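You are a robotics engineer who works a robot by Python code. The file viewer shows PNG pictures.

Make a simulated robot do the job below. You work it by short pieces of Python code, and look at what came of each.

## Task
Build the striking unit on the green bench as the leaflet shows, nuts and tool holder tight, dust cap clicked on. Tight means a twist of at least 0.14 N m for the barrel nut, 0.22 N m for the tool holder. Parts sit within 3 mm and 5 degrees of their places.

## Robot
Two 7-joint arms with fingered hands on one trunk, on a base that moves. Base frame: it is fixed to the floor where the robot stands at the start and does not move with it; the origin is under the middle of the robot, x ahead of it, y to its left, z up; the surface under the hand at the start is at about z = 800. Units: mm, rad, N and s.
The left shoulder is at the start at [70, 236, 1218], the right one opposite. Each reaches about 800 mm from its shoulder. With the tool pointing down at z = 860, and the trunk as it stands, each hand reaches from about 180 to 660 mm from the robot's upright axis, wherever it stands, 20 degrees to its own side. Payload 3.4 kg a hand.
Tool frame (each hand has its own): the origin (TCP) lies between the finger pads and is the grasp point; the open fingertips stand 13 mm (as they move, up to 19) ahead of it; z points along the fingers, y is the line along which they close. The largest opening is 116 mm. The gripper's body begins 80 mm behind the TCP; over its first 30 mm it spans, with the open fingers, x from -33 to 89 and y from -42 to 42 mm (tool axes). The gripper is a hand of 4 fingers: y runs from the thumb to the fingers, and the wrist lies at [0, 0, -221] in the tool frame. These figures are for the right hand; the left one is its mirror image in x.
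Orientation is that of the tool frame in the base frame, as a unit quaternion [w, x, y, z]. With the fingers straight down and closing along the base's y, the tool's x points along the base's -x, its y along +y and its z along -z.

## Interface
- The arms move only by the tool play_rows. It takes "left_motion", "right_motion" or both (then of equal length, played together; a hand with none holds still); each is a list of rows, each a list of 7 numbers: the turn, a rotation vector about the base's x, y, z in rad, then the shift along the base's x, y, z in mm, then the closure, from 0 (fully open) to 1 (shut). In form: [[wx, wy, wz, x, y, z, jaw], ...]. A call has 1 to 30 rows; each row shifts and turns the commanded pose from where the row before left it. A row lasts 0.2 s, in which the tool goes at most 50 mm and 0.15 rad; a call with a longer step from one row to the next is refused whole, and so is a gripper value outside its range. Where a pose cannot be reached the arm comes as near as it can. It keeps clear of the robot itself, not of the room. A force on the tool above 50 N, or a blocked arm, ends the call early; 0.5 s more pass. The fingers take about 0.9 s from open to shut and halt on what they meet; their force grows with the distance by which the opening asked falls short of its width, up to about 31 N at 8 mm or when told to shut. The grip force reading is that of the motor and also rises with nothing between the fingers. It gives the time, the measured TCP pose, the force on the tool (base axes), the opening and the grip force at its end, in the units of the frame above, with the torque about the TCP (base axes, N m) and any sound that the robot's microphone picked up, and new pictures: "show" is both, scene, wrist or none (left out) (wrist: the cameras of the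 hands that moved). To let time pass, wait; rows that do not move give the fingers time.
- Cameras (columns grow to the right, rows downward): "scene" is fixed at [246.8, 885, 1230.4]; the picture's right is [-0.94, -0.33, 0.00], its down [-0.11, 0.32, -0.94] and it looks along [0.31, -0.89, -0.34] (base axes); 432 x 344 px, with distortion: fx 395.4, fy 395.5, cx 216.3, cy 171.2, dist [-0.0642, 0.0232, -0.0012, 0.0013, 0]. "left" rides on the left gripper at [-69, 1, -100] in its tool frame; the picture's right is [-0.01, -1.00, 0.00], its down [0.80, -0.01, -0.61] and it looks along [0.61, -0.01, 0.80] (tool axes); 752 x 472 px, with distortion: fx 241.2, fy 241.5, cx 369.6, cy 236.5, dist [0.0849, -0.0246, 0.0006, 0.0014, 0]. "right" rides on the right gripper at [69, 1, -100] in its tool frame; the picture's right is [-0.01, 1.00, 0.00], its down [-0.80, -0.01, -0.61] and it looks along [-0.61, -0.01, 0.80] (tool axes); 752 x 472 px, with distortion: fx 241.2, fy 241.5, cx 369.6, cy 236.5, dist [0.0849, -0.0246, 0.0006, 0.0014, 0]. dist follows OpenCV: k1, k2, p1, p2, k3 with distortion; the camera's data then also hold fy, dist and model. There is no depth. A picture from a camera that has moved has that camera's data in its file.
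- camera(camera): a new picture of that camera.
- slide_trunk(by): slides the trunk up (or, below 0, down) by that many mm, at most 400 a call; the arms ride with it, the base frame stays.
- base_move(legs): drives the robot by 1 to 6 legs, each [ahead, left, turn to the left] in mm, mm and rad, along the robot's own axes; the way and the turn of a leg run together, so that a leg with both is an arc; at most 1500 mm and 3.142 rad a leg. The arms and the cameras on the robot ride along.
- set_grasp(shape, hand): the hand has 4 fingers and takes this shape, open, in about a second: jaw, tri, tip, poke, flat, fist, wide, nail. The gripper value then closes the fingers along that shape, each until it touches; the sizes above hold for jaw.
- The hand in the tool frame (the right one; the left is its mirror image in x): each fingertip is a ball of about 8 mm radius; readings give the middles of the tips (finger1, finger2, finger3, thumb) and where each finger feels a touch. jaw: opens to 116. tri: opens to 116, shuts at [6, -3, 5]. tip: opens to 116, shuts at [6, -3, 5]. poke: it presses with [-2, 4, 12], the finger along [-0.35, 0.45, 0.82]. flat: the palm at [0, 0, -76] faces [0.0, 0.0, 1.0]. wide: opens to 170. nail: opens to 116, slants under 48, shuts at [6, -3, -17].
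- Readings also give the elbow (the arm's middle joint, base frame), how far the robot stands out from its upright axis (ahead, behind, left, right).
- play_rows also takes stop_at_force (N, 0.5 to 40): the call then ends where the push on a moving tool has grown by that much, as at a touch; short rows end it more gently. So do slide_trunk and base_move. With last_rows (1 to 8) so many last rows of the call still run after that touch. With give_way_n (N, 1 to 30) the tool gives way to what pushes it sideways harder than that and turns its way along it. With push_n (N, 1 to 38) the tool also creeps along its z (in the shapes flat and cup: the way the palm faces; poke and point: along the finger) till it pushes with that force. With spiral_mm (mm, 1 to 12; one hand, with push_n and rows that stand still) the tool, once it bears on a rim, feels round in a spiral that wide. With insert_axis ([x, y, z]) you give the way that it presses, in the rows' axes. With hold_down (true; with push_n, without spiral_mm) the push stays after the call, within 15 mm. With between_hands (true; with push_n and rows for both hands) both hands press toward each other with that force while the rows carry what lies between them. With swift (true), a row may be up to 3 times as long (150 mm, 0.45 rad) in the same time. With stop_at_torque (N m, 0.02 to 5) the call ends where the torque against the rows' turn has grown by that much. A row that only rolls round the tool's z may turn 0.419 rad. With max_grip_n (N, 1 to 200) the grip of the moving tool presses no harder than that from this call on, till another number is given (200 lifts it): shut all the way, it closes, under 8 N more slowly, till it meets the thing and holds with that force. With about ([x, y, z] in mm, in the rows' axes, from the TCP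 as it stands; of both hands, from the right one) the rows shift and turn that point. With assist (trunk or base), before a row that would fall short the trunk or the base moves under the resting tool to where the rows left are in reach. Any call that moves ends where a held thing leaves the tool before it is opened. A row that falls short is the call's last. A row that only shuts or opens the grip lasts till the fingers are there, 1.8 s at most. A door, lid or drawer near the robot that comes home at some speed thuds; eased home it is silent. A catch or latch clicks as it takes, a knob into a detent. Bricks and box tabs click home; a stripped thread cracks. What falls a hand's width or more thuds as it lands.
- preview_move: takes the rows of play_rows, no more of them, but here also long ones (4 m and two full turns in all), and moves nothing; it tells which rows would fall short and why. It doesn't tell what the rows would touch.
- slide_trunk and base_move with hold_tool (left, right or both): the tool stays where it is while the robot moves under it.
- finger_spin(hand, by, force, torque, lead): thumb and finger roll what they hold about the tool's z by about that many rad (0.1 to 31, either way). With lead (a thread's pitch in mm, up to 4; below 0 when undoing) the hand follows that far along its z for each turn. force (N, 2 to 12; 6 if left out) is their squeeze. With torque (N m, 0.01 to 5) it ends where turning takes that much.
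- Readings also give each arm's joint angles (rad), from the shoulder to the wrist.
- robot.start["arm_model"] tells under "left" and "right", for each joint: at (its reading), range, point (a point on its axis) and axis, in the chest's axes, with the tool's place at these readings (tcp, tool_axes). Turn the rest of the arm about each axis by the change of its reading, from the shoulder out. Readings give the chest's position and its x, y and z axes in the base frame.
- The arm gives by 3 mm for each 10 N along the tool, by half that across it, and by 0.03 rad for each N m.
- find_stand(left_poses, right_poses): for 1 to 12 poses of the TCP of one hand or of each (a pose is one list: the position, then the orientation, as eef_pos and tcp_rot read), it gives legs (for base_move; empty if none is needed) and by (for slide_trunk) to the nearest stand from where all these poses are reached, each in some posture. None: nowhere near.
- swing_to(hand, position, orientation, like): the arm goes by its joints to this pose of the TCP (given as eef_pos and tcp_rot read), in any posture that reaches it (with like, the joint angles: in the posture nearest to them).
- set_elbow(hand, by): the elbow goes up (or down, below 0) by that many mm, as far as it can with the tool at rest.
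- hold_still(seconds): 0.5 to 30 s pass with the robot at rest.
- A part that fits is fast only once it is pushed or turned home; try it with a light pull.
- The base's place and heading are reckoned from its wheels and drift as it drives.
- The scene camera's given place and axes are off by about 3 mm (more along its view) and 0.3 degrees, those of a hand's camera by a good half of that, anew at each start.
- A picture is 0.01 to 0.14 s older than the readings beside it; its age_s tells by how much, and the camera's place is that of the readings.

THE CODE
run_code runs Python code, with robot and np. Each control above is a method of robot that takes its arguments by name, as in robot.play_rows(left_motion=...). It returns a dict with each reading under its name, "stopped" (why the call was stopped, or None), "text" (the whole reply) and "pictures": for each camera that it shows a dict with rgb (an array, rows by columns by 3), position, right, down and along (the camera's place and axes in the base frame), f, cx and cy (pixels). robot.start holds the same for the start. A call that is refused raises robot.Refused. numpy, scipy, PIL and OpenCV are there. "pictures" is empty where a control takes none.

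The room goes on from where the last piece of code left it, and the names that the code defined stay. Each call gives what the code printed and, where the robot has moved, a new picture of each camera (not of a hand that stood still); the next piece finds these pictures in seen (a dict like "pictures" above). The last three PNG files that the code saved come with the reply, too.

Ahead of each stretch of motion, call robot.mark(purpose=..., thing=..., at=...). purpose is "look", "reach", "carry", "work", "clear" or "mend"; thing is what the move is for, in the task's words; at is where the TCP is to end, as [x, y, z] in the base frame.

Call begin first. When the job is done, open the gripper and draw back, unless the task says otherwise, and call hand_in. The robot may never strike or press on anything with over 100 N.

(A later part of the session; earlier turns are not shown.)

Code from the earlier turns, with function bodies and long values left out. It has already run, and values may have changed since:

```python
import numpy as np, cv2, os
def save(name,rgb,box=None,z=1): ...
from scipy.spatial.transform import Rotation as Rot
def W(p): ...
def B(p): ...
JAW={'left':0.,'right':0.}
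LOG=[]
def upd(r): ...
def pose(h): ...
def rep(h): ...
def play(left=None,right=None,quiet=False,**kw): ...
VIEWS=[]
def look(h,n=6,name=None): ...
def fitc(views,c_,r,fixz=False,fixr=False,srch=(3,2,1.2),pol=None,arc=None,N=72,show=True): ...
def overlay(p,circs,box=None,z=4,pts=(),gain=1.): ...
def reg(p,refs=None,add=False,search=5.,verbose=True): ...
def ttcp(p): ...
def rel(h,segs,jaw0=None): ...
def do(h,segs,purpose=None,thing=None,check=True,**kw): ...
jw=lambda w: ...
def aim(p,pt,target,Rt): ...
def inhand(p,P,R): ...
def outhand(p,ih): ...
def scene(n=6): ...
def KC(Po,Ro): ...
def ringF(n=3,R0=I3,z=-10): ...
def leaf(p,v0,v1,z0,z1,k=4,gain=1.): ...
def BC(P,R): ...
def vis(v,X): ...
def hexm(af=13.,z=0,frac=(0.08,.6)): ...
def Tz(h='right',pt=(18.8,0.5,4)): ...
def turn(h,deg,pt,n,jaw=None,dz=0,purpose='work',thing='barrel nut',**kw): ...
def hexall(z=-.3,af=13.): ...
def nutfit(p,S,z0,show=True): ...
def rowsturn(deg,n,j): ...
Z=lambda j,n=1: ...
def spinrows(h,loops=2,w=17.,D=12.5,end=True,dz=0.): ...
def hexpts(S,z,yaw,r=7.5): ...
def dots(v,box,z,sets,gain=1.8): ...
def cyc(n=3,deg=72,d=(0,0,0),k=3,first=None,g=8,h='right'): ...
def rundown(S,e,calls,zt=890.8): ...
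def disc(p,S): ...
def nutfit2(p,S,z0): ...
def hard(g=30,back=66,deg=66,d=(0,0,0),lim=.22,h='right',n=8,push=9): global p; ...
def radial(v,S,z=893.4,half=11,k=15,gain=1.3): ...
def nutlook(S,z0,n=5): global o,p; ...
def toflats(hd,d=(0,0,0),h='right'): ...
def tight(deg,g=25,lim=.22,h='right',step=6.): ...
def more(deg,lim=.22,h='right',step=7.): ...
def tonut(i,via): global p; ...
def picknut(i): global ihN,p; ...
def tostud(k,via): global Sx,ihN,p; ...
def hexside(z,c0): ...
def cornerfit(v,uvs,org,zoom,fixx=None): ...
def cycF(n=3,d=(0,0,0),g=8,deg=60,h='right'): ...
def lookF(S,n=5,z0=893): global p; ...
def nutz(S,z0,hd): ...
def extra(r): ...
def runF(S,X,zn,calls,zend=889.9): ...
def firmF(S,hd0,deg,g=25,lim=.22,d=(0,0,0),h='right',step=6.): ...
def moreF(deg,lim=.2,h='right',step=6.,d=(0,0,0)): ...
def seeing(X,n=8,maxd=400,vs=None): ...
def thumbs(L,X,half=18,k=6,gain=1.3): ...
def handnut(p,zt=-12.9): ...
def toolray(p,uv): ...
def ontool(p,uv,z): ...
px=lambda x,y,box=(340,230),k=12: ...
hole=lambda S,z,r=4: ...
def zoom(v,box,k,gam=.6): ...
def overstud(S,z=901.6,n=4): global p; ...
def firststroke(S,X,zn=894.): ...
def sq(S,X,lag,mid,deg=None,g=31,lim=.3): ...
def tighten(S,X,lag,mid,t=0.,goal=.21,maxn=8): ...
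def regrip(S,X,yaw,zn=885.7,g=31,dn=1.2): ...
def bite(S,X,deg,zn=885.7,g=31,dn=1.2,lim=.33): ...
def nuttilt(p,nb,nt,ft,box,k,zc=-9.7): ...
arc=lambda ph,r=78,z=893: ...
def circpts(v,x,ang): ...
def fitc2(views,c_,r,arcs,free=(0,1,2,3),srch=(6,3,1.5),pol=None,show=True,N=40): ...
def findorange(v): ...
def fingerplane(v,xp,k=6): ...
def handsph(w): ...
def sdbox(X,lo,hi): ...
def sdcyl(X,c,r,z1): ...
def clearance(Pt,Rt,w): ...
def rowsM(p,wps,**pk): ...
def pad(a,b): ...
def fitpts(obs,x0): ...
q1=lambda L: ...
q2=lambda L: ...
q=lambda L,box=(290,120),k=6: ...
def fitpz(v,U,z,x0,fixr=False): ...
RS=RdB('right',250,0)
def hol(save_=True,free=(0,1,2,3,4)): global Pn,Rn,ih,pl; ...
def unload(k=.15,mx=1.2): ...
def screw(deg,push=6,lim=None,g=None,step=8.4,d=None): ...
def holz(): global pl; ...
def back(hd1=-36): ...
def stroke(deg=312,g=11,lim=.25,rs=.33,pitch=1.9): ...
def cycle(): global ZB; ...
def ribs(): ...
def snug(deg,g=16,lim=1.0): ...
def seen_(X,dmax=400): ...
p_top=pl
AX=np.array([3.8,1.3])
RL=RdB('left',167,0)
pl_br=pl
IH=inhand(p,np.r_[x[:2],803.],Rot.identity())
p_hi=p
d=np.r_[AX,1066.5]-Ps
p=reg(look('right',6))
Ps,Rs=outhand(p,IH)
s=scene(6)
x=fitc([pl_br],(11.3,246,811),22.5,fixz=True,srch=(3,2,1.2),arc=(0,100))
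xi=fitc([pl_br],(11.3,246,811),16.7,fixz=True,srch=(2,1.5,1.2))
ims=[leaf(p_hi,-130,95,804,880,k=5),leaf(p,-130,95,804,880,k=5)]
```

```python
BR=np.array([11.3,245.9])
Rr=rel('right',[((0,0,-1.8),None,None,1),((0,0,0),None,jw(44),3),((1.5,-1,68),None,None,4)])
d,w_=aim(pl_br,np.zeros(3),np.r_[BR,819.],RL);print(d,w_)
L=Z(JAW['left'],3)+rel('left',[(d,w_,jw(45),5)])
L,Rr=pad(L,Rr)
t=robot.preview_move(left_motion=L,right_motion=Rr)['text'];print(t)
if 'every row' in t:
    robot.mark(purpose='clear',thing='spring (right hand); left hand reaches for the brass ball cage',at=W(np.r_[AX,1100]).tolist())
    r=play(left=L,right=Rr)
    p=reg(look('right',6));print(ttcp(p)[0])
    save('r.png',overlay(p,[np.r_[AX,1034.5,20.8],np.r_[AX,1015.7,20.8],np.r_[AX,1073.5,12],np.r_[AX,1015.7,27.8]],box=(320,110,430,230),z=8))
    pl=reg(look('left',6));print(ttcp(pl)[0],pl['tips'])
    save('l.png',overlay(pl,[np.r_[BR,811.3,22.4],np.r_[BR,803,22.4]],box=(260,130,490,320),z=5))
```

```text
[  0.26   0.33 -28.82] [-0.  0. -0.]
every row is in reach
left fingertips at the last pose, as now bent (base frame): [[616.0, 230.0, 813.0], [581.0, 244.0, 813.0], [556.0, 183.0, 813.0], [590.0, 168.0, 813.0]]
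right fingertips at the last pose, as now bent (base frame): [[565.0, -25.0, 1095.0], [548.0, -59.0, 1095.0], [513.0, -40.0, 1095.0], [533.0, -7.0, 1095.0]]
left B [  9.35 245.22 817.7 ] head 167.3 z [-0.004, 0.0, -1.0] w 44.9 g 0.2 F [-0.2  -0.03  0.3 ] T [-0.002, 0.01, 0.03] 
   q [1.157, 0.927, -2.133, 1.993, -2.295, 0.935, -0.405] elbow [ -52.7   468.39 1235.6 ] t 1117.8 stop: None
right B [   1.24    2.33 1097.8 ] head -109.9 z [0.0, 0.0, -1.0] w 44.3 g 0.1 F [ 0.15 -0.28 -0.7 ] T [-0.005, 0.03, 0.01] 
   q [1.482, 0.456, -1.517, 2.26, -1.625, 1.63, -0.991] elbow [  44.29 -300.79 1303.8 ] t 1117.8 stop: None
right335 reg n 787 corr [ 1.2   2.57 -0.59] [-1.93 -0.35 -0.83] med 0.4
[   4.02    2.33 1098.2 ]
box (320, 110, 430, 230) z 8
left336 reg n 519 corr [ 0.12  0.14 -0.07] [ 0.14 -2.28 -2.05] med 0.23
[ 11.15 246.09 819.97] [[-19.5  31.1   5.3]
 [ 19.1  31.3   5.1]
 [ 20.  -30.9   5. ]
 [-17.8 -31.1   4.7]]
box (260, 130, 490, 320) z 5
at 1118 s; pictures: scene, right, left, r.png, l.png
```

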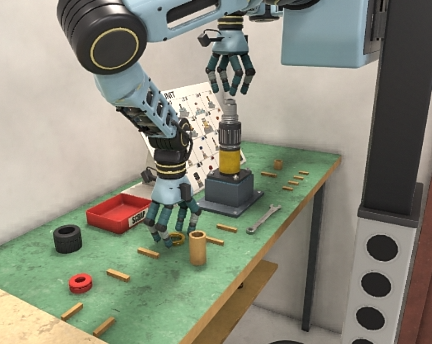

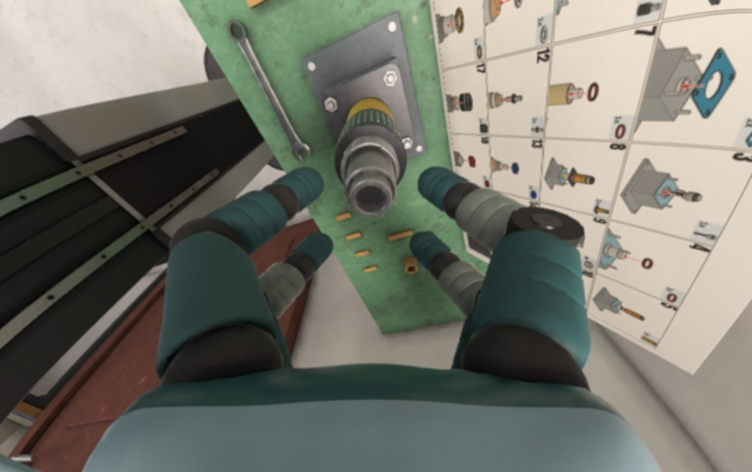

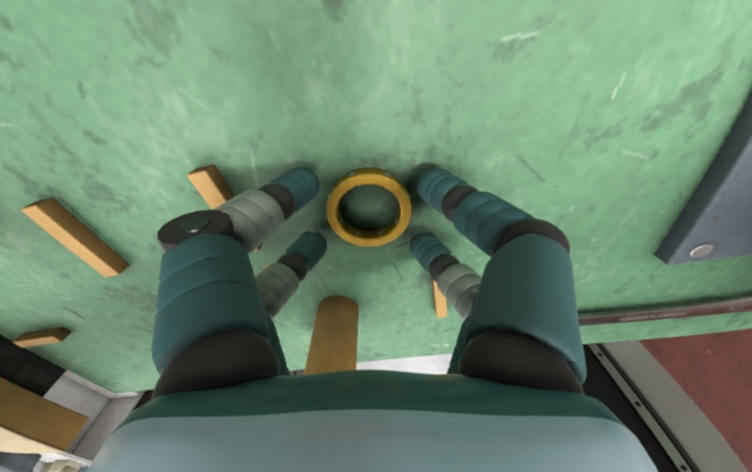

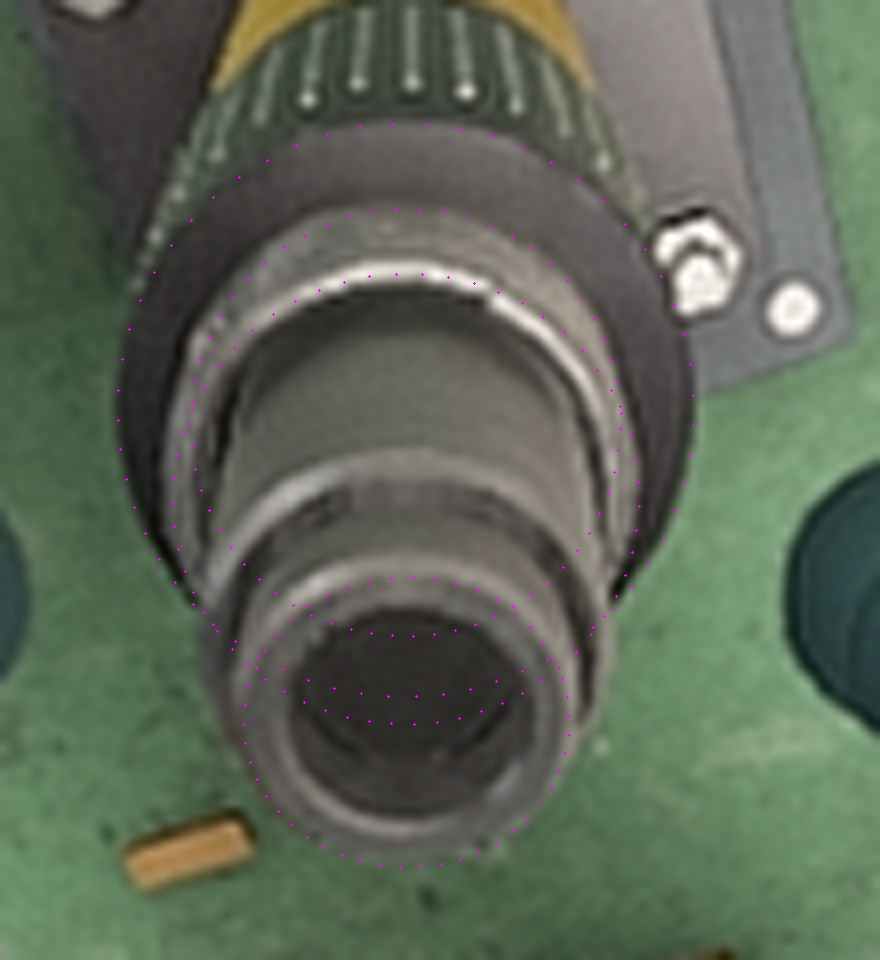

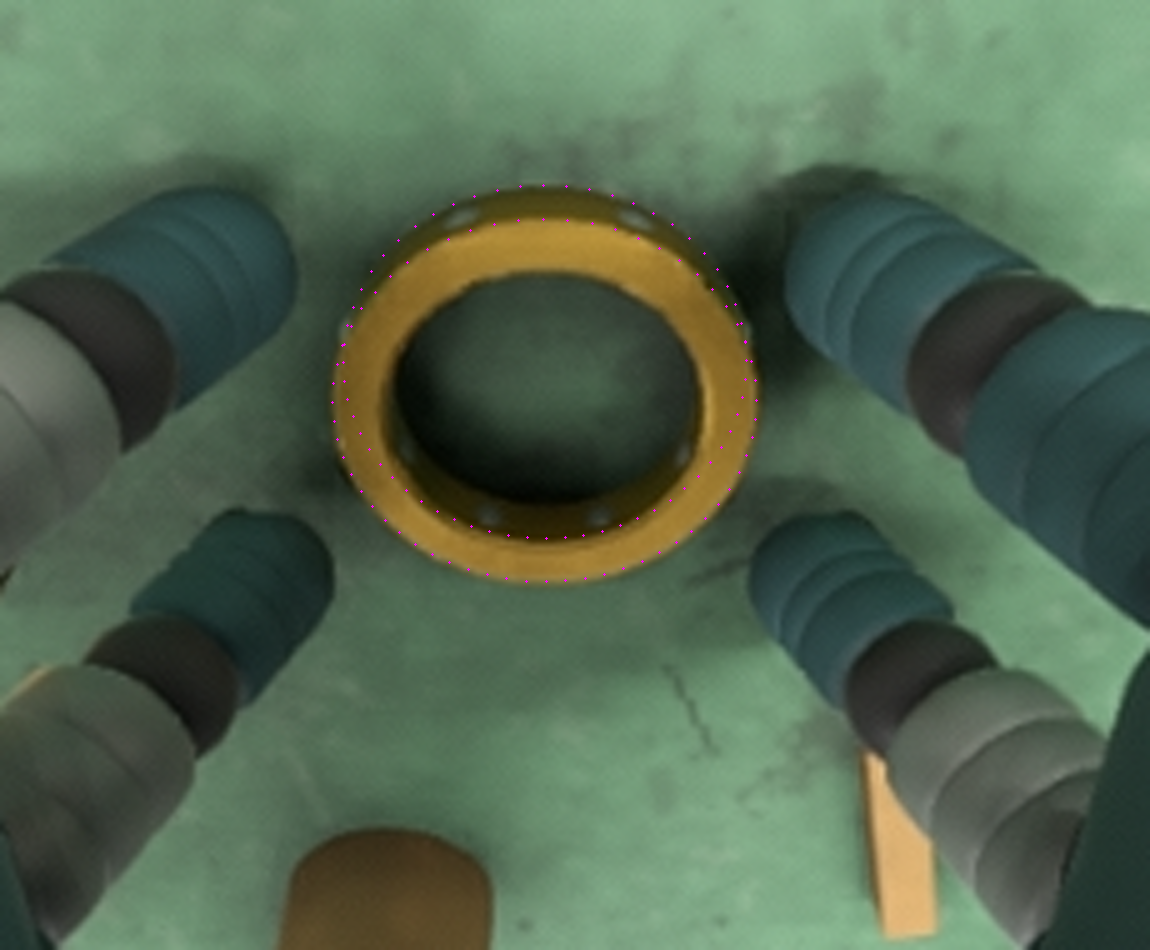

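```python
p_sp_done=p
Rr=rowsM(p,[((18,-80,1098),RS),((34,-215,1050),RS)],step=45)
L=rel('left',[((0,0,-3),None,None,2)])
L,Rr=pad(L,Rr)
t=robot.preview_move(left_motion=L,right_motion=Rr)['text'];print(t)
if 'every row' in t:
    robot.mark(purpose='clear',thing='spring (right hand draws back)',at=W((34,-215,1050)).tolist())
    r=play(left=L,right=Rr)
    robot.mark(purpose='reach',thing='brass ball cage',at=W(np.r_[BR,815.5]).tolist())
    r=play(left=Z(JAW['left'],2)+Z(1.,8),push_n=2.5,max_grip_n=6)
    pl=reg(look('left',6));print(ttcp(pl)[0],pl['tips'])
    save('l.png',overlay(pl,[np.r_[BR,811.3,22.4],np.r_[BR,803,22.4]],box=(260,130,490,320),z=5))
```

```text
every row is in reach
left fingertips at the last pose, as now bent (base frame): [[615.0, 228.0, 810.0], [580.0, 242.0, 810.0], [557.0, 185.0, 809.0], [591.0, 171.0, 810.0]]
right fingertips at the last pose, as now bent (base frame): [[570.0, -250.0, 1047.0], [551.0, -283.0, 1046.0], [500.0, -254.0, 1047.0], [518.0, -221.0, 1047.0]]
left B [ 11.44 244.85 815.  ] head 167.3 z [-0.002, 0.002, -1.0] w 44.9 g 0.0 F [ 0.84 -0.17  0.3 ] T [0.025, 0.034, 0.01] 
   q [1.15, 0.918, -2.133, 1.977, -2.295, 0.929, -0.407] elbow [ -57.53  464.47 1235.7 ] t 1120.7 stop: None
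right B [  33.47 -214.91 1050.6 ] head -109.9 z [0.0, 0.0, -1.0] w 44.3 g 0.1 F [-0.23 -0.44  1.2 ] T [0.007, 0.021, 0.0] 
   q [1.34, 1.372, -1.546, 2.445, -1.754, 1.475, -1.71] elbow [-135.14 -469.43 1304.6 ] t 1120.7 stop: None
left B [ 10.5 245.  814.3] head 167.2 z [0.0, 0.0, -1.0] w 26.3 g 5.8 F [0.56 0.9  3.  ] T [-0.03, -0.005, -0.01] 
   q [1.145, 0.916, -2.133, 1.972, -2.299, 0.925, -0.405] elbow [ -52.24  468.06 1232.7 ] t 1123.5 stop: None
  > left_touch: [[-14.8, 16.5, 5.7], [15.3, 18.1, 5.3], [14.4, -18.0, 4.4], [-15.6, -14.9, 5.6]]
left337 reg n 531 corr [ 0.8  -0.16  0.75] [ 0.92 -0.59  0.09] med 0.24
[ 11.54 244.83 815.09] [[-18.7  20.4   3.7]
 [ 19.3  22.1   4.4]
 [ 19.  -22.3   4.2]
 [-19.4 -18.8   4.4]]
box (260, 130, 490, 320) z 5
at 1124 s; pictures: scene, right, left, l.png
```

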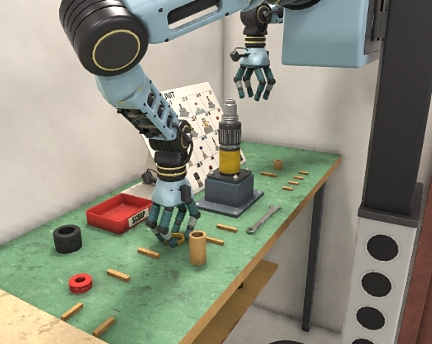

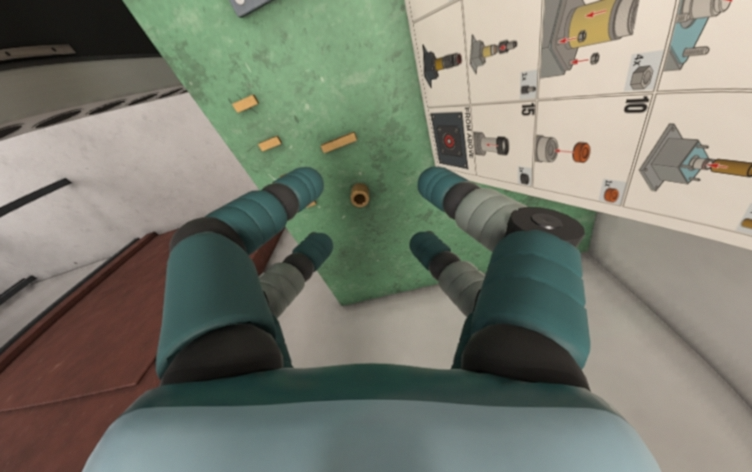

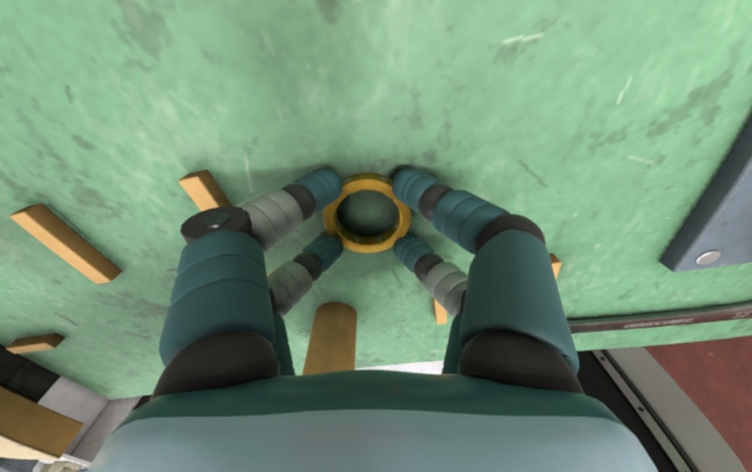

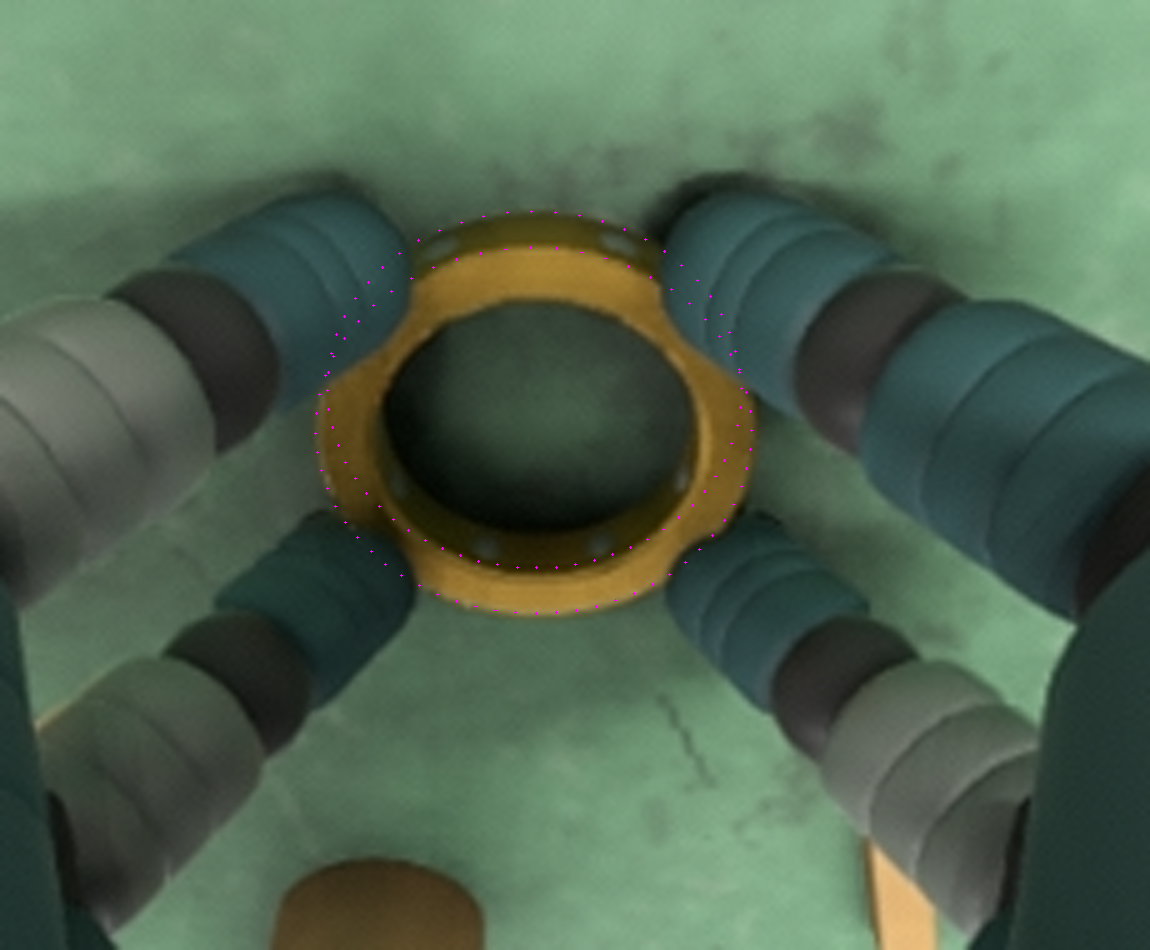

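```python
IH0=inhand(pl,np.r_[BR,803.],Rot.identity());print(IH0[0]);p_brg=pl
r=do('left',[((0,0,22),None,None,4)],'carry','brass ball cage')
pl=reg(look('left',6));print(ttcp(pl)[0],pl['tips'])
Ps,Rs=outhand(pl,IH0);print(Ps)
save('l.png',overlay(pl,[np.r_[Ps+[0,0,8.3],22.4],np.r_[Ps+[0,0,8.3],17],np.r_[Ps,22.4]],box=(260,130,490,320),z=5))
```

```text
[ 0.48  0.97 12.09]
left B [ 10.48 245.1  835.  ] head 167.3 z [-0.002, 0.002, -1.0] w 25.1 g 5.8 F [-0.99 -0.16  0.3 ] T [-0.005, 0.03, 0.01] 
   q [1.187, 0.962, -2.121, 2.046, -2.274, 0.97, -0.419] elbow [ -57.23  475.76 1242.8 ] t 1125.1 stop: None
left338 reg n 551 corr [ 0.63 -0.9   0.4 ] [ 0.72  0.25 -0.5 ] med 0.25
[ 11.67 245.28 836.42] [[-19.4  19.4   4. ]
 [ 18.7  19.8   4. ]
 [ 18.9 -18.6   3.6]
 [-19.  -17.9   3.4]]
[ 11.42 246.36 824.33]
box (260, 130, 490, 320) z 5
at 1125 s; pictures: scene, left, l.png
```

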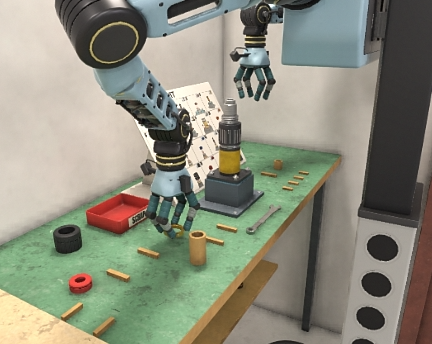

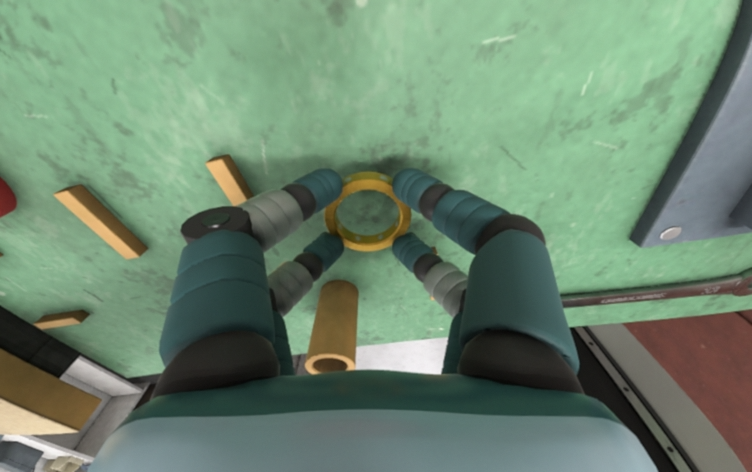

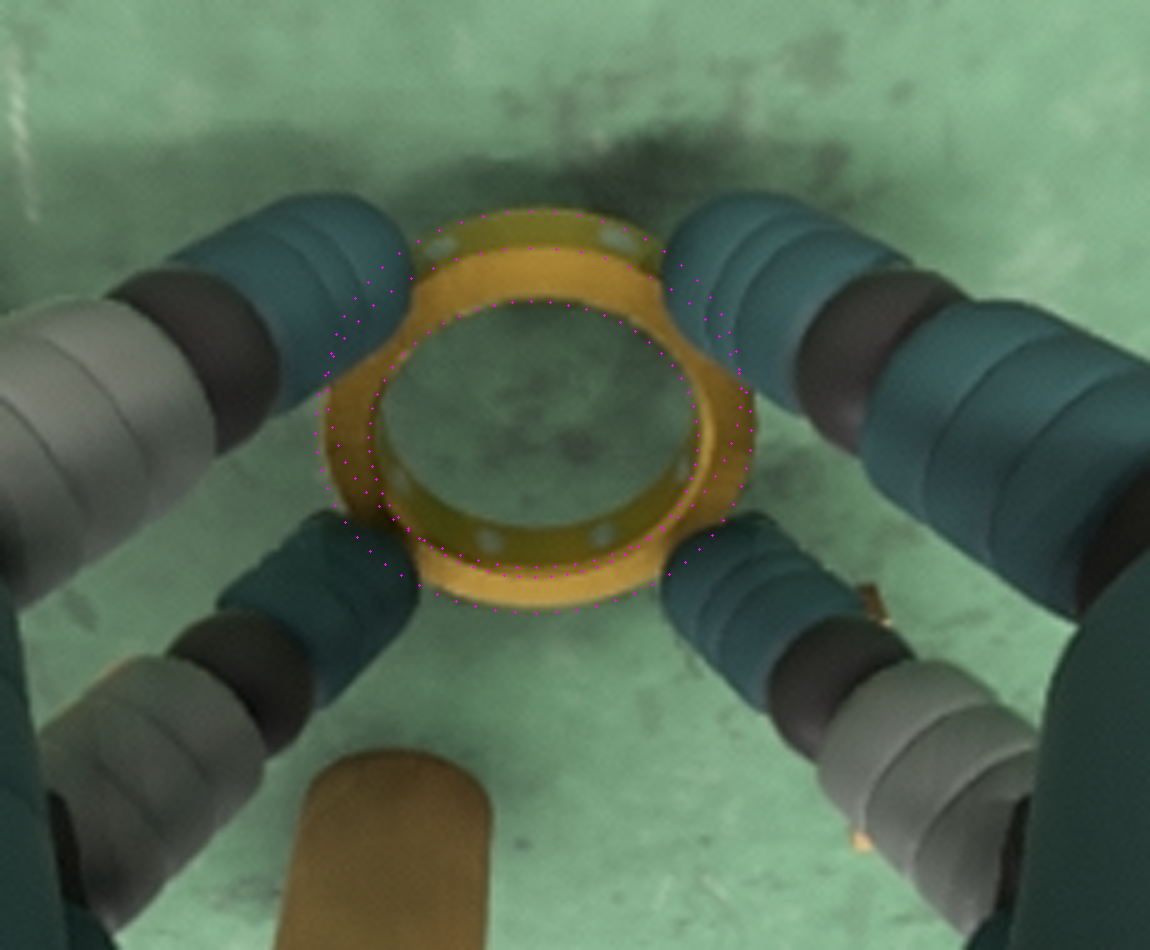

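```python
print(r['text'])
pl1=pl
r=upd(robot.hold_still(seconds=2));rep('left');extra(r)
pl=reg(look('left',6));print(ttcp(pl)[0],pl['tips'])
Ps,Rs=outhand(pl,IH0)
save('l.png',overlay(pl,[np.r_[Ps+[0,0,8.3],22.4],np.r_[Ps+[0,0,8.3],17],np.r_[Ps,22.4]],box=(260,130,490,320),z=5))
dd=np.abs(pl['rgb'].astype(float)-pl1['rgb'])[130:320,260:490].mean(2);save('a.png',np.clip(dd*8,0,255),z=4)
```

```text
clock: 1125.1
left_eef_pos: [586.4, 206.3, 835.0]
left_tcp_rot: [-0.001, 0.19, 0.982, 0.001]
left_wrist_force: [-1.0, 0.0, 0.3]
left_wrist_torque: [0.0, 0.03, 0.01]
left_width: 25.1
left_grasp_force: 5.8
left_shape: jaw
left_fingertips: [[-19.4, 19.4, 4.0], [18.7, 19.8, 4.0], [18.9, -18.6, 3.6], [-19.0, -17.9, 3.4]]
left_joint angles: [1.187, 0.962, -2.121, 2.046, -2.274, 0.97, -0.419]
left_elbow: [556.3, 444.8, 1242.8]
right_eef_pos: [535.7, -251.3, 1051.1]
right_tcp_rot: [0.0, 0.862, 0.507, 0.0]
right_wrist_force: [-0.2, 0.5, -0.1]
right_wrist_torque: [0.02, 0.01, 0.02]
right_width: 44.3
right_grasp_force: 0.1
right_shape: jaw
right_fingertips: [[19.5, 30.1, 3.5], [-19.0, 29.7, 5.8], [-18.5, -28.9, 3.8], [19.3, -29.8, 4.8]]
right_joint angles: [1.342, 1.372, -1.545, 2.447, -1.752, 1.477, -1.71]
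right_elbow: [328.8, -475.9, 1304.6]
left joints allow a turn about the tool's z of: [2.793, -3.665]
trunk travel left (down, up): [-831.0, 109.0]
robot x, y, heading: [256.5, 44.2, -0.157]
stands out: [393.0, 263.0, 519.0, 561.0]
chest position: [261.5, 40.6, 1323.7]
chest axes: [[0.9874, -0.1582, -0.0019], [0.1582, 0.9874, 0.0002], [0.0018, -0.0005, 1.0]]
stops so far: 1, the hardest at 60 N
left B [ 10.57 245.22 835.1 ] head 167.3 z [-0.002, 0.002, -1.0] w 0.1 g 5.9 F [-0.44  0.23  0.  ] T [-0.005, -0.031, 0.04] 
   q [1.187, 0.962, -2.121, 2.046, -2.274, 0.97, -0.419] elbow [ -57.23  475.76 1242.8 ] t 1127.1 stop: None
left339 reg n 610 corr [ 0.69 -0.8   0.54] [ 0.67  0.13 -0.46] med 0.25
[ 11.74 245.41 836.56] [[-19.3   7.    4.9]
 [ 18.6   6.1   4. ]
 [ 19.   -6.1   4.5]
 [-19.4  -4.5   5.3]]
box (260, 130, 490, 320) z 5
at 1127 s; pictures: scene, left, l.png, a.png
```

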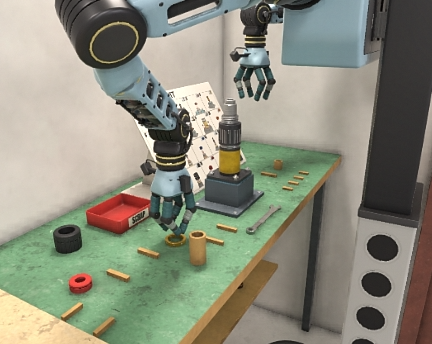

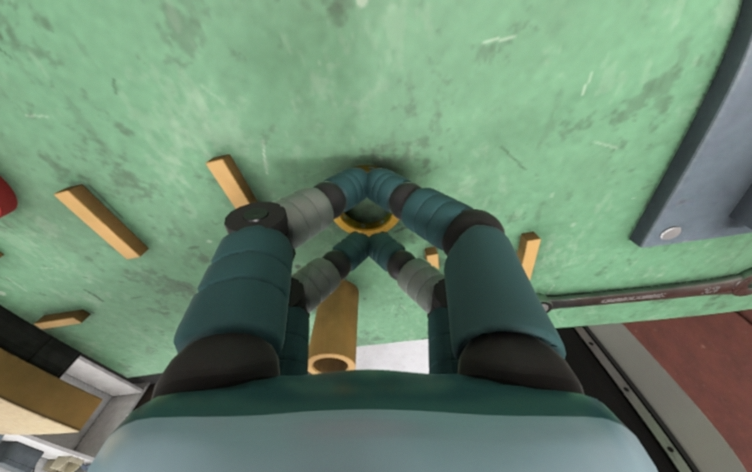

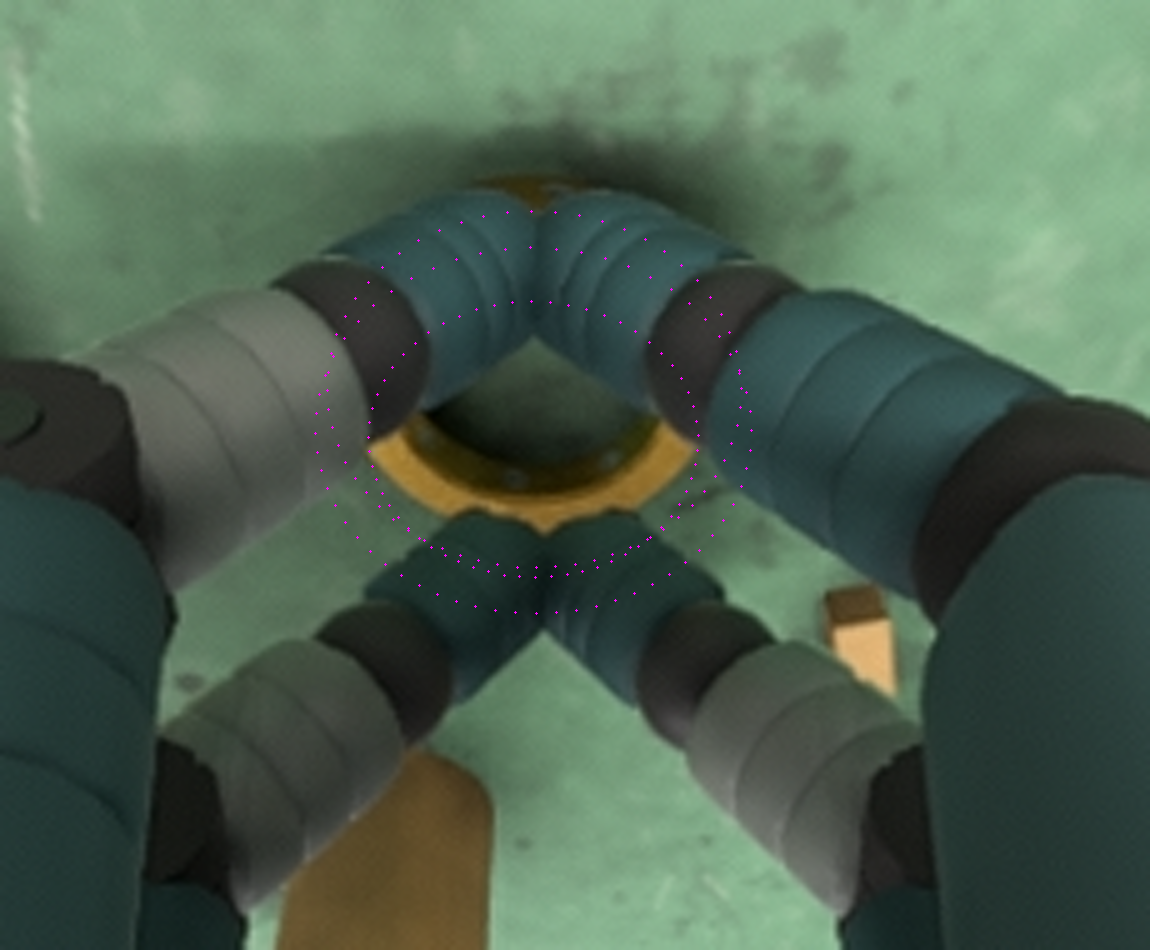

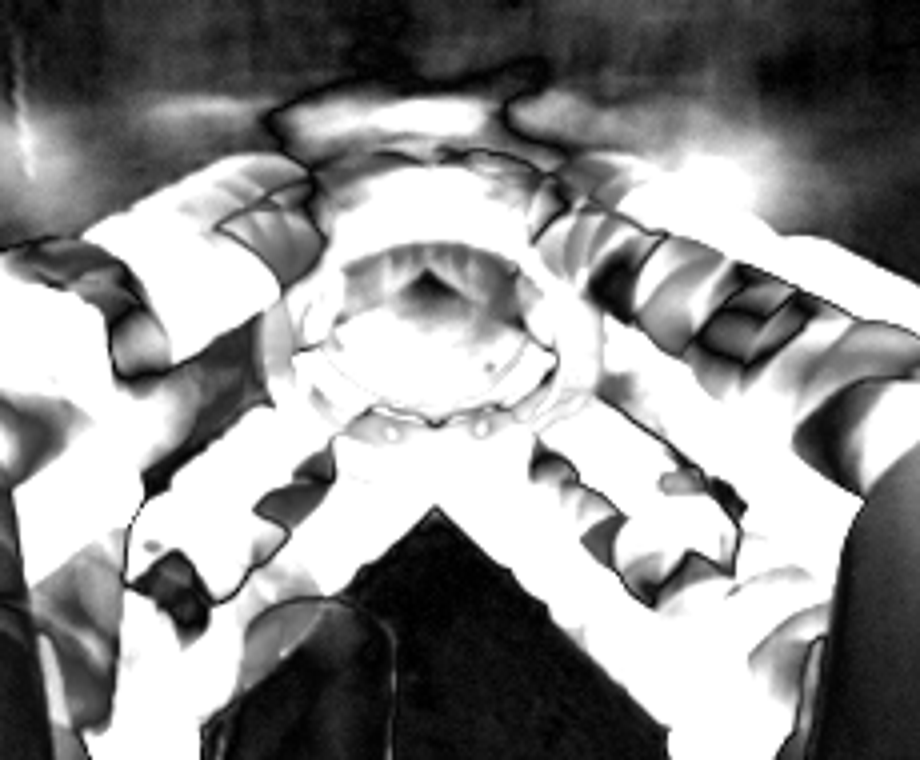

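```python
import re
def fld(t,k):
    m=re.search(r'^'+re.escape(k)+r': (.*)$',t,re.M);return m.group(1) if m else None
last=None
for i,t in enumerate(LOG):
    if not t: continue
    for h in('left','right'):
        if fld(t,h+'_shape')=='nail':
            P=B(eval(fld(t,h+'_eef_pos')))
            if P[2]<850:
                key=(h,fld(t,h+'_width'),round(P[2]))
                if key==last: continue
                last=key
                print(i,fld(t,'clock'),h,P.round(1),'w',fld(t,h+'_width'),'g',fld(t,h+'_grasp_force'),'Fz',eval(fld(t,h+'_wrist_force'))[2],fld(t,h+'_fingertips'),fld(t,h+'_touch'))
```

```text
, -8.6]]
55 101.6 right [ -34.1 -144.3  790.6] w 16.5 g 5.3 Fz 4.6 [[19.0, 19.8, -19.4], [-18.2, 7.1, -17.0], [-19.0, -7.5, -16.8], [18.7, -20.1, -18.8]] [[20.9, 16.7, -12.4], -, -, [21.9, -16.9, -10.6]]
56 102.7 right [ -34.1 -144.2  804.8] w 13.4 g 7.7 Fz 0.5 [[19.3, 18.2, -18.0], [-19.2, 5.7, -19.3], [-19.0, -5.8, -17.8], [19.0, -17.6, -18.1]] [[15.6, 14.9, -10.3], -, -, [19.5, -15.8, -9.8]]
63 116.2 right [-117.1 -446.4  841. ] w 31.7 g 0.0 Fz -0.3 [[18.3, 24.1, -17.0], [-18.9, 23.9, -16.9], [-19.4, -23.8, -17.5], [18.1, -23.6, -17.0]] None
64 117.5 right [-116.4 -446.8  839.4] w 17.0 g 7.1 Fz -0.3 [[19.4, 14.6, -19.6], [-18.9, 16.9, -17.4], [-18.4, -18.1, -18.6], [18.8, -14.5, -18.4]] [[13.8, 9.8, -19.2], [-14.4, 13.9, -18.8], [-15.3, -12.6, -18.2], [13.8, -11.5, -19.2]]
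72 135.6 right [ 248.8 -456.2  829. ] w 27.9 g 0.0 Fz -0.2 [[19.2, 22.6, -17.3], [-18.8, 20.7, -16.3], [-18.8, -20.7, -16.7], [18.3, -21.3, -16.7]] None
73 136.4 right [ 247.6 -458.2  830.8] w 27.9 g 0.1 Fz -0.8 [[19.2, 22.6, -17.3], [-18.8, 20.7, -16.3], [-18.8, -20.7, -16.7], [18.3, -21.3, -16.7]] None
74 138.9 right [ 248.  -459.   830.5] w 3.4 g 14.8 Fz -1.6 [[19.4, 5.7, -20.0], [-18.9, 13.7, -18.4], [-18.4, -14.4, -18.5], [19.2, -6.4, -18.8]] [-, [-19.4, 9.1, -18.2], [-18.7, -9.0, -18.3], -]
75 140.0 right [ 248.4 -458.4  845.3] w 3.4 g 15.2 Fz -2.4 [[19.4, 5.7, -20.0], [-18.9, 13.7, -18.4], [-18.4, -14.4, -18.5], [19.2, -6.4, -18.8]] [-, [-18.7, 9.5, -18.4], [-18.9, -8.2, -18.5], -]
80 153.3 right [ -15.5 -212.8  820.9] w 28.1 g 0.1 Fz -0.2 [[18.9, 23.3, -17.2], [-18.6, 21.5, -16.9], [-18.4, -21.9, -18.1], [18.8, -21.0, -16.8]] None
81 154.7 right [ -14.3 -210.2  801. ] w 28.1 g 0.0 Fz -0.3 [[18.9, 23.3, -17.2], [-18.6, 21.5, -16.9], [-18.4, -21.9, -18.1], [18.8, -21.0, -16.8]] None
82 155.6 right [ -16.4 -212.1  799.6] w 28.1 g 0.1 Fz -0.3 [[18.9, 23.3, -17.2], [-18.6, 21.5, -16.9], [-18.4, -21.9, -18.1], [18.8, -21.0, -16.8]] None
83 157.0 right [ -16.2 -212.6  797.3] w 29.0 g 0.0 Fz 7.8 [[18.9, 23.3, -17.2], [-19.4, 22.7, -18.0], [-18.4, -21.9, -18.1], [19.3, -22.1, -17.6]] [-, [-23.2, 20.3, -8.6], [-23.4, -20.4, -9.3], [13.8, -20.9, -9.2]]
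84 158.1 right [ -14.6 -211.3  797.8] w 27.8 g 0.0 Fz 8.5 [[18.9, 23.3, -17.2], [-19.4, 22.7, -18.0], [-18.4, -21.9, -18.1], [18.8, -21.5, -17.4]] [-, [-22.7, 20.7, -8.5], [-22.8, -20.1, -8.6], -]
85 163.7 right [ -14.6 -211.6  797.4] w 4.4 g 5.4 Fz 7.7 [[19.2, 6.3, -18.8], [-19.3, 18.0, -18.1], [-18.9, -16.7, -19.5], [19.7, -5.3, -18.5]] [-, [-20.7, 15.0, -12.4], [-19.6, -13.7, -12.2], -]
86 164.8 right [ -16.6 -215.   801.8] w 3.2 g 8.1 Fz -0.6 [[19.2, 6.3, -18.8], [-19.3, 18.0, -18.1], [-19.2, -17.0, -18.8], [19.5, -4.9, -17.7]] [-, [-19.4, 15.1, -10.6], [-19.9, -15.6, -10.1], -]
87 166.3 right [ -57.2 -178.5  815.9] w 3.7 g 8.1 Fz -0.2 [[19.2, 6.3, -18.8], [-19.3, 18.0, -18.1], [-19.2, -17.0, -18.8], [19.5, -4.9, -17.7]] [-, [-19.1, 15.7, -9.7], [-20.0, -15.0, -9.7], -]
178 424.5 right [ -25.2 -149.8  814.8] w 23.6 g 0.0 Fz -0.2 [[18.8, 19.2, -17.8], [-19.2, 20.1, -18.7], [-18.5, -19.6, -18.0], [19.0, -20.3, -18.0]] None
179 424.8 right [ -25.2 -149.7  814.8] w 23.3 g 0.1 Fz -0.3 [[19.3, 19.4, -17.4], [-19.2, 20.1, -18.7], [-18.6, -18.7, -17.1], [19.0, -20.3, -18.0]] None
180 425.9 right [ -24.  -151.3  797.1] w 23.3 g 0.1 Fz 0.8 [[19.3, 19.4, -17.4], [-19.2, 20.1, -18.7], [-18.6, -18.7, -17.1], [19.0, -20.3, -18.0]] None
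181 427.2 right [ -22.1 -151.1  792.9] w 23.4 g 0.0 Fz 4.3 [[19.3, 19.4, -17.4], [-19.2, 20.1, -18.7], [-19.0, -18.8, -18.1], [19.0, -20.3, -18.0]] [-, [-22.4, 18.7, -8.9], [-23.8, -18.0, -8.8], -]
182 428.9 right [ -21.5 -151.5  791.7] w 1.8 g 5.2 Fz 3.3 [[18.8, 6.7, -17.7], [-19.6, 12.6, -18.2], [-19.6, -12.2, -17.9], [18.7, -5.6, -17.8]] [-, [-18.9, 7.4, -14.7], [-18.4, -5.9, -15.0], -]
183 430.4 right [ -21.6 -151.7  791.7] w 2.1 g 5.3 Fz 3.9 [[18.9, 7.2, -18.6], [-19.6, 12.6, -18.2], [-19.6, -12.2, -17.9], [18.7, -5.6, -17.8]] [-, [-18.4, 6.9, -14.4], [-18.4, -5.9, -14.9], -]
184 431.6 right [ -24.3 -152.7  798.2] w 0.1 g 8.1 Fz 0.5 [[18.3, 5.4, -18.9], [-18.6, 10.3, -18.1], [-19.4, -9.9, -17.8], [18.9, -5.9, -19.0]] [-, [-18.9, 7.1, -9.7], [-20.1, -5.8, -10.3], -]
214 573.4 right [-128.7 -299.8  819.8] w 23.3 g 0.1 Fz -0.1 [[18.8, 19.1, -17.3], [-19.1, 20.8, -16.7], [-19.6, -18.6, -17.2], [18.7, -19.6, -16.9]] None
215 574.6 right [-130.2 -298.7  803.5] w 23.3 g 0.0 Fz -0.3 [[18.8, 19.1, -17.3], [-19.1, 20.8, -16.7], [-19.6, -18.6, -17.2], [18.7, -19.6, -16.9]] None
216 575.3 right [-131.2 -299.1  802.7] w 23.3 g 0.1 Fz -0.1 [[18.8, 19.1, -17.3], [-19.1, 20.8, -16.7], [-19.6, -18.6, -17.2], [18.7, -19.6, -16.9]] None
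217 577.3 right [-132.1 -298.6  803.4] w 0.8 g 8.2 Fz 3.3 [[19.0, 5.7, -18.5], [-19.3, 9.6, -18.0], [-19.0, -10.2, -18.0], [19.0, -4.8, -18.8]] [-, [-20.8, 6.5, -9.5], [-19.1, -7.5, -10.5], -]
218 578.3 right [-131.9 -298.1  812.8] w 0.8 g 7.8 Fz -0.1 [[19.0, 5.7, -18.5], [-18.9, 10.0, -17.5], [-19.6, -10.1, -16.8], [19.0, -4.8, -18.8]] [-, [-20.0, 6.3, -9.1], [-19.4, -7.1, -9.2], -]
248 726.5 right [ -89.  -249.9  817.6] w 23.0 g 0.0 Fz -0.2 [[19.3, 19.6, -16.9], [-18.8, 18.9, -17.0], [-19.0, -19.2, -17.6], [18.2, -20.0, -17.6]] None
249 728.4 right [ -89.2 -249.5  801.8] w 23.0 g 0.1 Fz -0.3 [[19.3, 19.6, -16.9], [-18.8, 18.9, -17.0], [-19.0, -19.2, -17.6], [18.2, -20.0, -17.6]] None
250 729.2 right [ -88.6 -249.5  802.7] w 23.0 g 0.1 Fz -0.6 [[19.3, 19.6, -16.9], [-18.8, 18.9, -17.0], [-19.0, -19.2, -17.6], [18.2, -20.0, -17.6]] None
251 731.1 right [ -89.4 -248.4  803.2] w 0.7 g 7.4 Fz 3.3 [[19.2, 5.8, -19.3], [-18.8, 9.5, -18.3], [-18.5, -9.4, -17.9], [19.1, -5.5, -18.5]] [-, [-20.1, 5.7, -9.5], [-19.8, -7.1, -10.3], -]
252 732.2 right [ -89.5 -249.3  809.9] w 0.5 g 7.4 Fz 0.4 [[19.2, 5.8, -19.3], [-18.4, 9.5, -17.2], [-19.2, -9.6, -16.5], [19.1, -5.5, -18.5]] [-, [-19.6, 7.3, -9.2], [-20.2, -5.5, -9.0], -]
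306 958.9 left [ 25.3 153.6 799.8] w 42.3 g 0.1 Fz -0.7 [[-19.0, 25.2, -15.2], [19.3, 26.3, -15.4], [19.1, -26.5, -15.1], [-19.2, -26.0, -15.1]] None
307 960.5 left [ 24.5 152.7 795. ] w 40.4 g 0.0 Fz 4.5 [[-19.2, 27.0, -15.8], [18.7, 27.0, -14.9], [19.0, -27.2, -15.2], [-18.4, -25.7, -16.3]] [[-22.8, 26.7, -6.3], -, -, [-23.0, -25.3, -6.9]]
308 961.8 left [ 23.9 152.1 793.9] w 21.2 g 0.1 Fz 1.6 [[-19.3, 21.2, -16.8], [19.8, 13.9, -17.1], [18.4, -15.2, -16.3], [-18.9, -19.7, -18.8]] [[-20.3, 18.3, -10.9], -, -, [-18.4, -16.1, -12.4]]
309 964.1 left [ 25.  154.5 802.1] w 0.0 g 8.6 Fz 0.1 [[-18.9, 5.5, -18.5], [18.7, 5.0, -15.9], [18.8, -5.8, -15.7], [-18.9, -5.1, -18.7]] None
310 965.3 left [ 25.  154.6 802.1] w 41.3 g 0.1 Fz 0.2 [[-19.0, 27.0, -15.5], [19.2, 26.3, -16.2], [19.5, -26.4, -15.1], [-18.6, -27.2, -15.2]] None
311 967.2 left [ 23.1 152.8 795.9] w 40.6 g 0.1 Fz 5.8 [[-19.2, 26.2, -15.9], [19.2, 26.3, -16.2], [19.5, -26.4, -15.1], [-18.8, -25.3, -16.7]] [[-22.8, 25.0, -6.3], -, -, [-23.6, -25.9, -5.9]]
312 969.9 left [ 24.3 152.1 792.7] w 15.1 g 8.3 Fz 5.7 [[-19.0, 19.3, -18.3], [18.8, 6.2, -19.1], [19.0, -6.0, -17.8], [-20.0, -18.5, -17.8]] [[-17.3, 16.7, -10.8], -, -, [-19.8, -15.5, -10.9]]
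313 971.0 left [ 22.4 152.2 803.4] w 14.4 g 8.3 Fz -0.7 [[-18.7, 18.6, -17.2], [18.8, 6.2, -19.1], [19.0, -6.0, -17.8], [-20.0, -18.5, -17.8]] [[-16.1, 17.0, -9.1], -, -, [-20.3, -15.8, -10.0]]
332 1011.0 right [ -76.7 -493.5  825.8] w 40.6 g 0.1 Fz 0.3 [[19.0, 27.3, -15.6], [-18.9, 26.5, -16.2], [-19.7, -25.8, -15.9], [19.1, -25.9, -14.4]] None
333 1012.6 right [ -76.  -498.3  796.4] w 40.6 g 0.1 Fz -0.5 [[19.0, 27.3, -15.6], [-18.9, 26.5, -16.2], [-19.7, -25.8, -15.9], [18.2, -25.9, -15.2]] None
335 1020.0 right [ -77.6 -499.1  796.8] w 5.4 g 5.1 Fz 2.5 [[19.5, 7.2, -17.0], [-18.7, 19.1, -17.5], [-18.7, -18.5, -17.4], [18.6, -4.9, -18.0]] [-, [-20.3, 15.6, -13.2], [-18.1, -15.1, -11.4], -]
336 1021.7 right [ -76.3 -498.8  809.3] w 5.9 g 9.0 Fz 0.2 [[18.7, 7.2, -18.0], [-19.1, 18.1, -18.3], [-18.7, -18.5, -17.4], [19.5, -5.3, -18.4]] [-, [-21.9, 15.4, -10.5], [-16.9, -17.3, -10.2], -]
at 1127 s; pictures: none, as the robot has not moved
```

```python
seenw={}
for i,t in enumerate(LOG):
    if not t: continue
    for h in('left','right'):
        sh=fld(t,h+'_shape')
        if sh in('nail','tip','tri'):
            w=float(fld(t,h+'_width'))
            if w>30 and float(fld(t,h+'_grasp_force'))<1:
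                seenw.setdefault((sh,round(w)),(i,h,fld(t,h+'_fingertips')))
for k in sorted(seenw): print(k,seenw[k])
# pictures of the nail shape with washer / blue ring
for i,v in enumerate(VIEWS):
    if v['hand']!='scene' and np.array(v['tips'])[:,2].mean()<-10 and i>270: print(i,v['name'],v['w'],B(v['tcp']).round(0))
```

```text
('nail', 30) (91, 'right', '[[18.8, 23.4, -17.1], [-19.0, 23.1, -17.3], [-18.7, -23.2, -17.5], [18.8, -22.8, -16.5]]')
('nail', 32) (6, 'right', '[[19.3, 23.6, -17.5], [-18.6, 23.9, -17.3], [-18.1, -23.9, -16.6], [18.8, -23.6, -17.0]]')
('nail', 34) (15, 'right', '[[19.0, 25.7, -17.1], [-19.1, 25.1, -17.3], [-18.7, -24.2, -17.0], [19.2, -25.9, -17.0]]')
('nail', 35) (13, 'right', '[[19.0, 25.7, -17.1], [-19.1, 25.1, -17.3], [-18.7, -24.2, -17.0], [19.2, -25.9, -17.0]]')
('nail', 36) (70, 'right', '[[18.5, 25.1, -16.8], [-18.8, 24.8, -17.2], [-19.6, -25.3, -16.5], [18.9, -25.9, -16.6]]')
('nail', 38) (52, 'right', '[[19.0, 25.8, -15.9], [-19.2, 24.3, -16.0], [-18.4, -25.4, -15.9], [18.8, -26.0, -15.9]]')
('nail', 39) (51, 'right', '[[19.0, 25.8, -15.9], [-19.2, 24.3, -16.0], [-18.4, -25.4, -15.9], [18.8, -26.0, -15.9]]')
('nail', 40) (307, 'left', '[[-19.2, 27.0, -15.8], [18.7, 27.0, -14.9], [19.0, -27.2, -15.2], [-18.4, -25.7, -16.3]]')
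('nail', 41) (310, 'left', '[[-19.0, 27.0, -15.5], [19.2, 26.3, -16.2], [19.5, -26.4, -15.1], [-18.6, -27.2, -15.2]]')
('nail', 42) (306, 'left', '[[-19.0, 25.2, -15.2], [19.3, 26.3, -15.4], [19.1, -26.5, -15.1], [-19.2, -26.0, -15.1]]')
('nail', 43) (318, 'left', '[[-18.7, 27.1, -15.1], [19.1, 26.6, -15.1], [19.5, -27.0, -15.2], [-19.3, -27.3, -14.9]]')
('nail', 113) (305, 'left', '[[-18.7, 63.2, 6.8], [18.8, 62.8, 5.9], [19.7, -63.2, 6.6], [-18.9, -65.1, 5.6]]')
('nail', 114) (177, 'right', '[[19.2, 61.7, 6.4], [-18.8, 58.8, 6.7], [-18.5, -59.4, 7.3], [17.5, -63.3, 6.1]]')
('nail', 115) (331, 'right', '[[19.7, 65.5, 4.9], [-18.8, 64.6, 4.4], [-19.8, -64.9, 5.5], [19.1, -64.7, 4.9]]')
('nail', 116) (1, 'right', '[[18.4, 66.0, 5.5], [-18.9, 65.7, 5.2], [-19.3, -66.3, 4.9], [18.8, -66.5, 5.3]]')
('tip', 113) (102, 'right', '[[19.3, 66.3, 4.3], [-19.3, 65.1, 4.9], [-18.7, -65.6, 4.0], [17.3, -64.4, 4.7]]')
275 left275 42.3 [ 25. 154. 800.]
276 left276 0.0 [ 25. 154. 802.]
277 left277 41.3 [ 25. 155. 802.]
278 left278 15.1 [ 24. 152. 793.]
279 left279 14.4 [ 22. 152. 803.]
280 left280 13.5 [ 12. -16. 990.]
281 left281 13.5 [ 10. -16. 981.]
282 left282 12.7 [ 10. -16. 978.]
283 left283 42.8 [ 12. -15. 992.]
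297 right297 40.6 [ -77. -494.  826.]
298 right298 40.6 [ -76. -498.  796.]
299 right299 40.6 [ -76. -500.  796.]
300 right300 5.4 [ -78. -499.  797.]
301 right301 5.9 [ -76. -499.  809.]
302 right302 5.3 [   6.   18. 1029.]
303 right303 5.3 [   9.   20. 1022.]
304 right304 0.1 [   9.   21. 1013.]
305 right305 41.6 [  10.   21. 1017.]
306 right306 41.6 [  10.   21. 1017.]
at 1127 s; pictures: none, as the robot has not moved
```

```python
robot.mark(purpose='mend',thing='brass ball cage',at=pose('left')[0].tolist())
r=upd(robot.set_grasp(shape='nail',hand='left'));JAW['left']=0.;rep('left');extra(r)
pl=reg(look('left',6));print(ttcp(pl)[0],pl['tips'])
x=fitc([pl],(*BR,811.3),22.4,fixz=True,srch=(6,3,1.5),arc=(0,100))
save('l.png',overlay(pl,[np.r_[x[:2],811.3,22.4],np.r_[x[:2],811.3,17],np.r_[x[:2],803,22.4]],box=(300,130,440,260),z=7))
v=VIEWS[279];save('a.png',zoom(v,(250,110,490,300),5,gam=.7))
```

```text
left B [ 10.58 245.12 835.1 ] head 167.3 z [-0.002, 0.002, -1.0] w 115.1 g 0.2 F [0.35 0.36 1.1 ] T [-0.005, -0.031, 0.0] 
   q [1.187, 0.962, -2.121, 2.046, -2.274, 0.97, -0.419] elbow [ -57.23  475.76 1242.8 ] t 1128.0 stop: None
left340 reg n 476 corr [ 0.73 -0.77  0.42] [ 0.71  0.4  -0.43] med 0.35
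[ 11.75 245.44 836.56] [[-18.4  61.8   5.7]
 [ 19.2  62.2   6.3]
 [ 19.5 -63.2   6.4]
 [-18.9 -62.5   5.6]]
c [ 11.81 246.75 811.3 ] dia 42.72 n 56 med 0.30
box (300, 130, 440, 260) z 7
at 1128 s; pictures: scene, left, l.png, a.png
```

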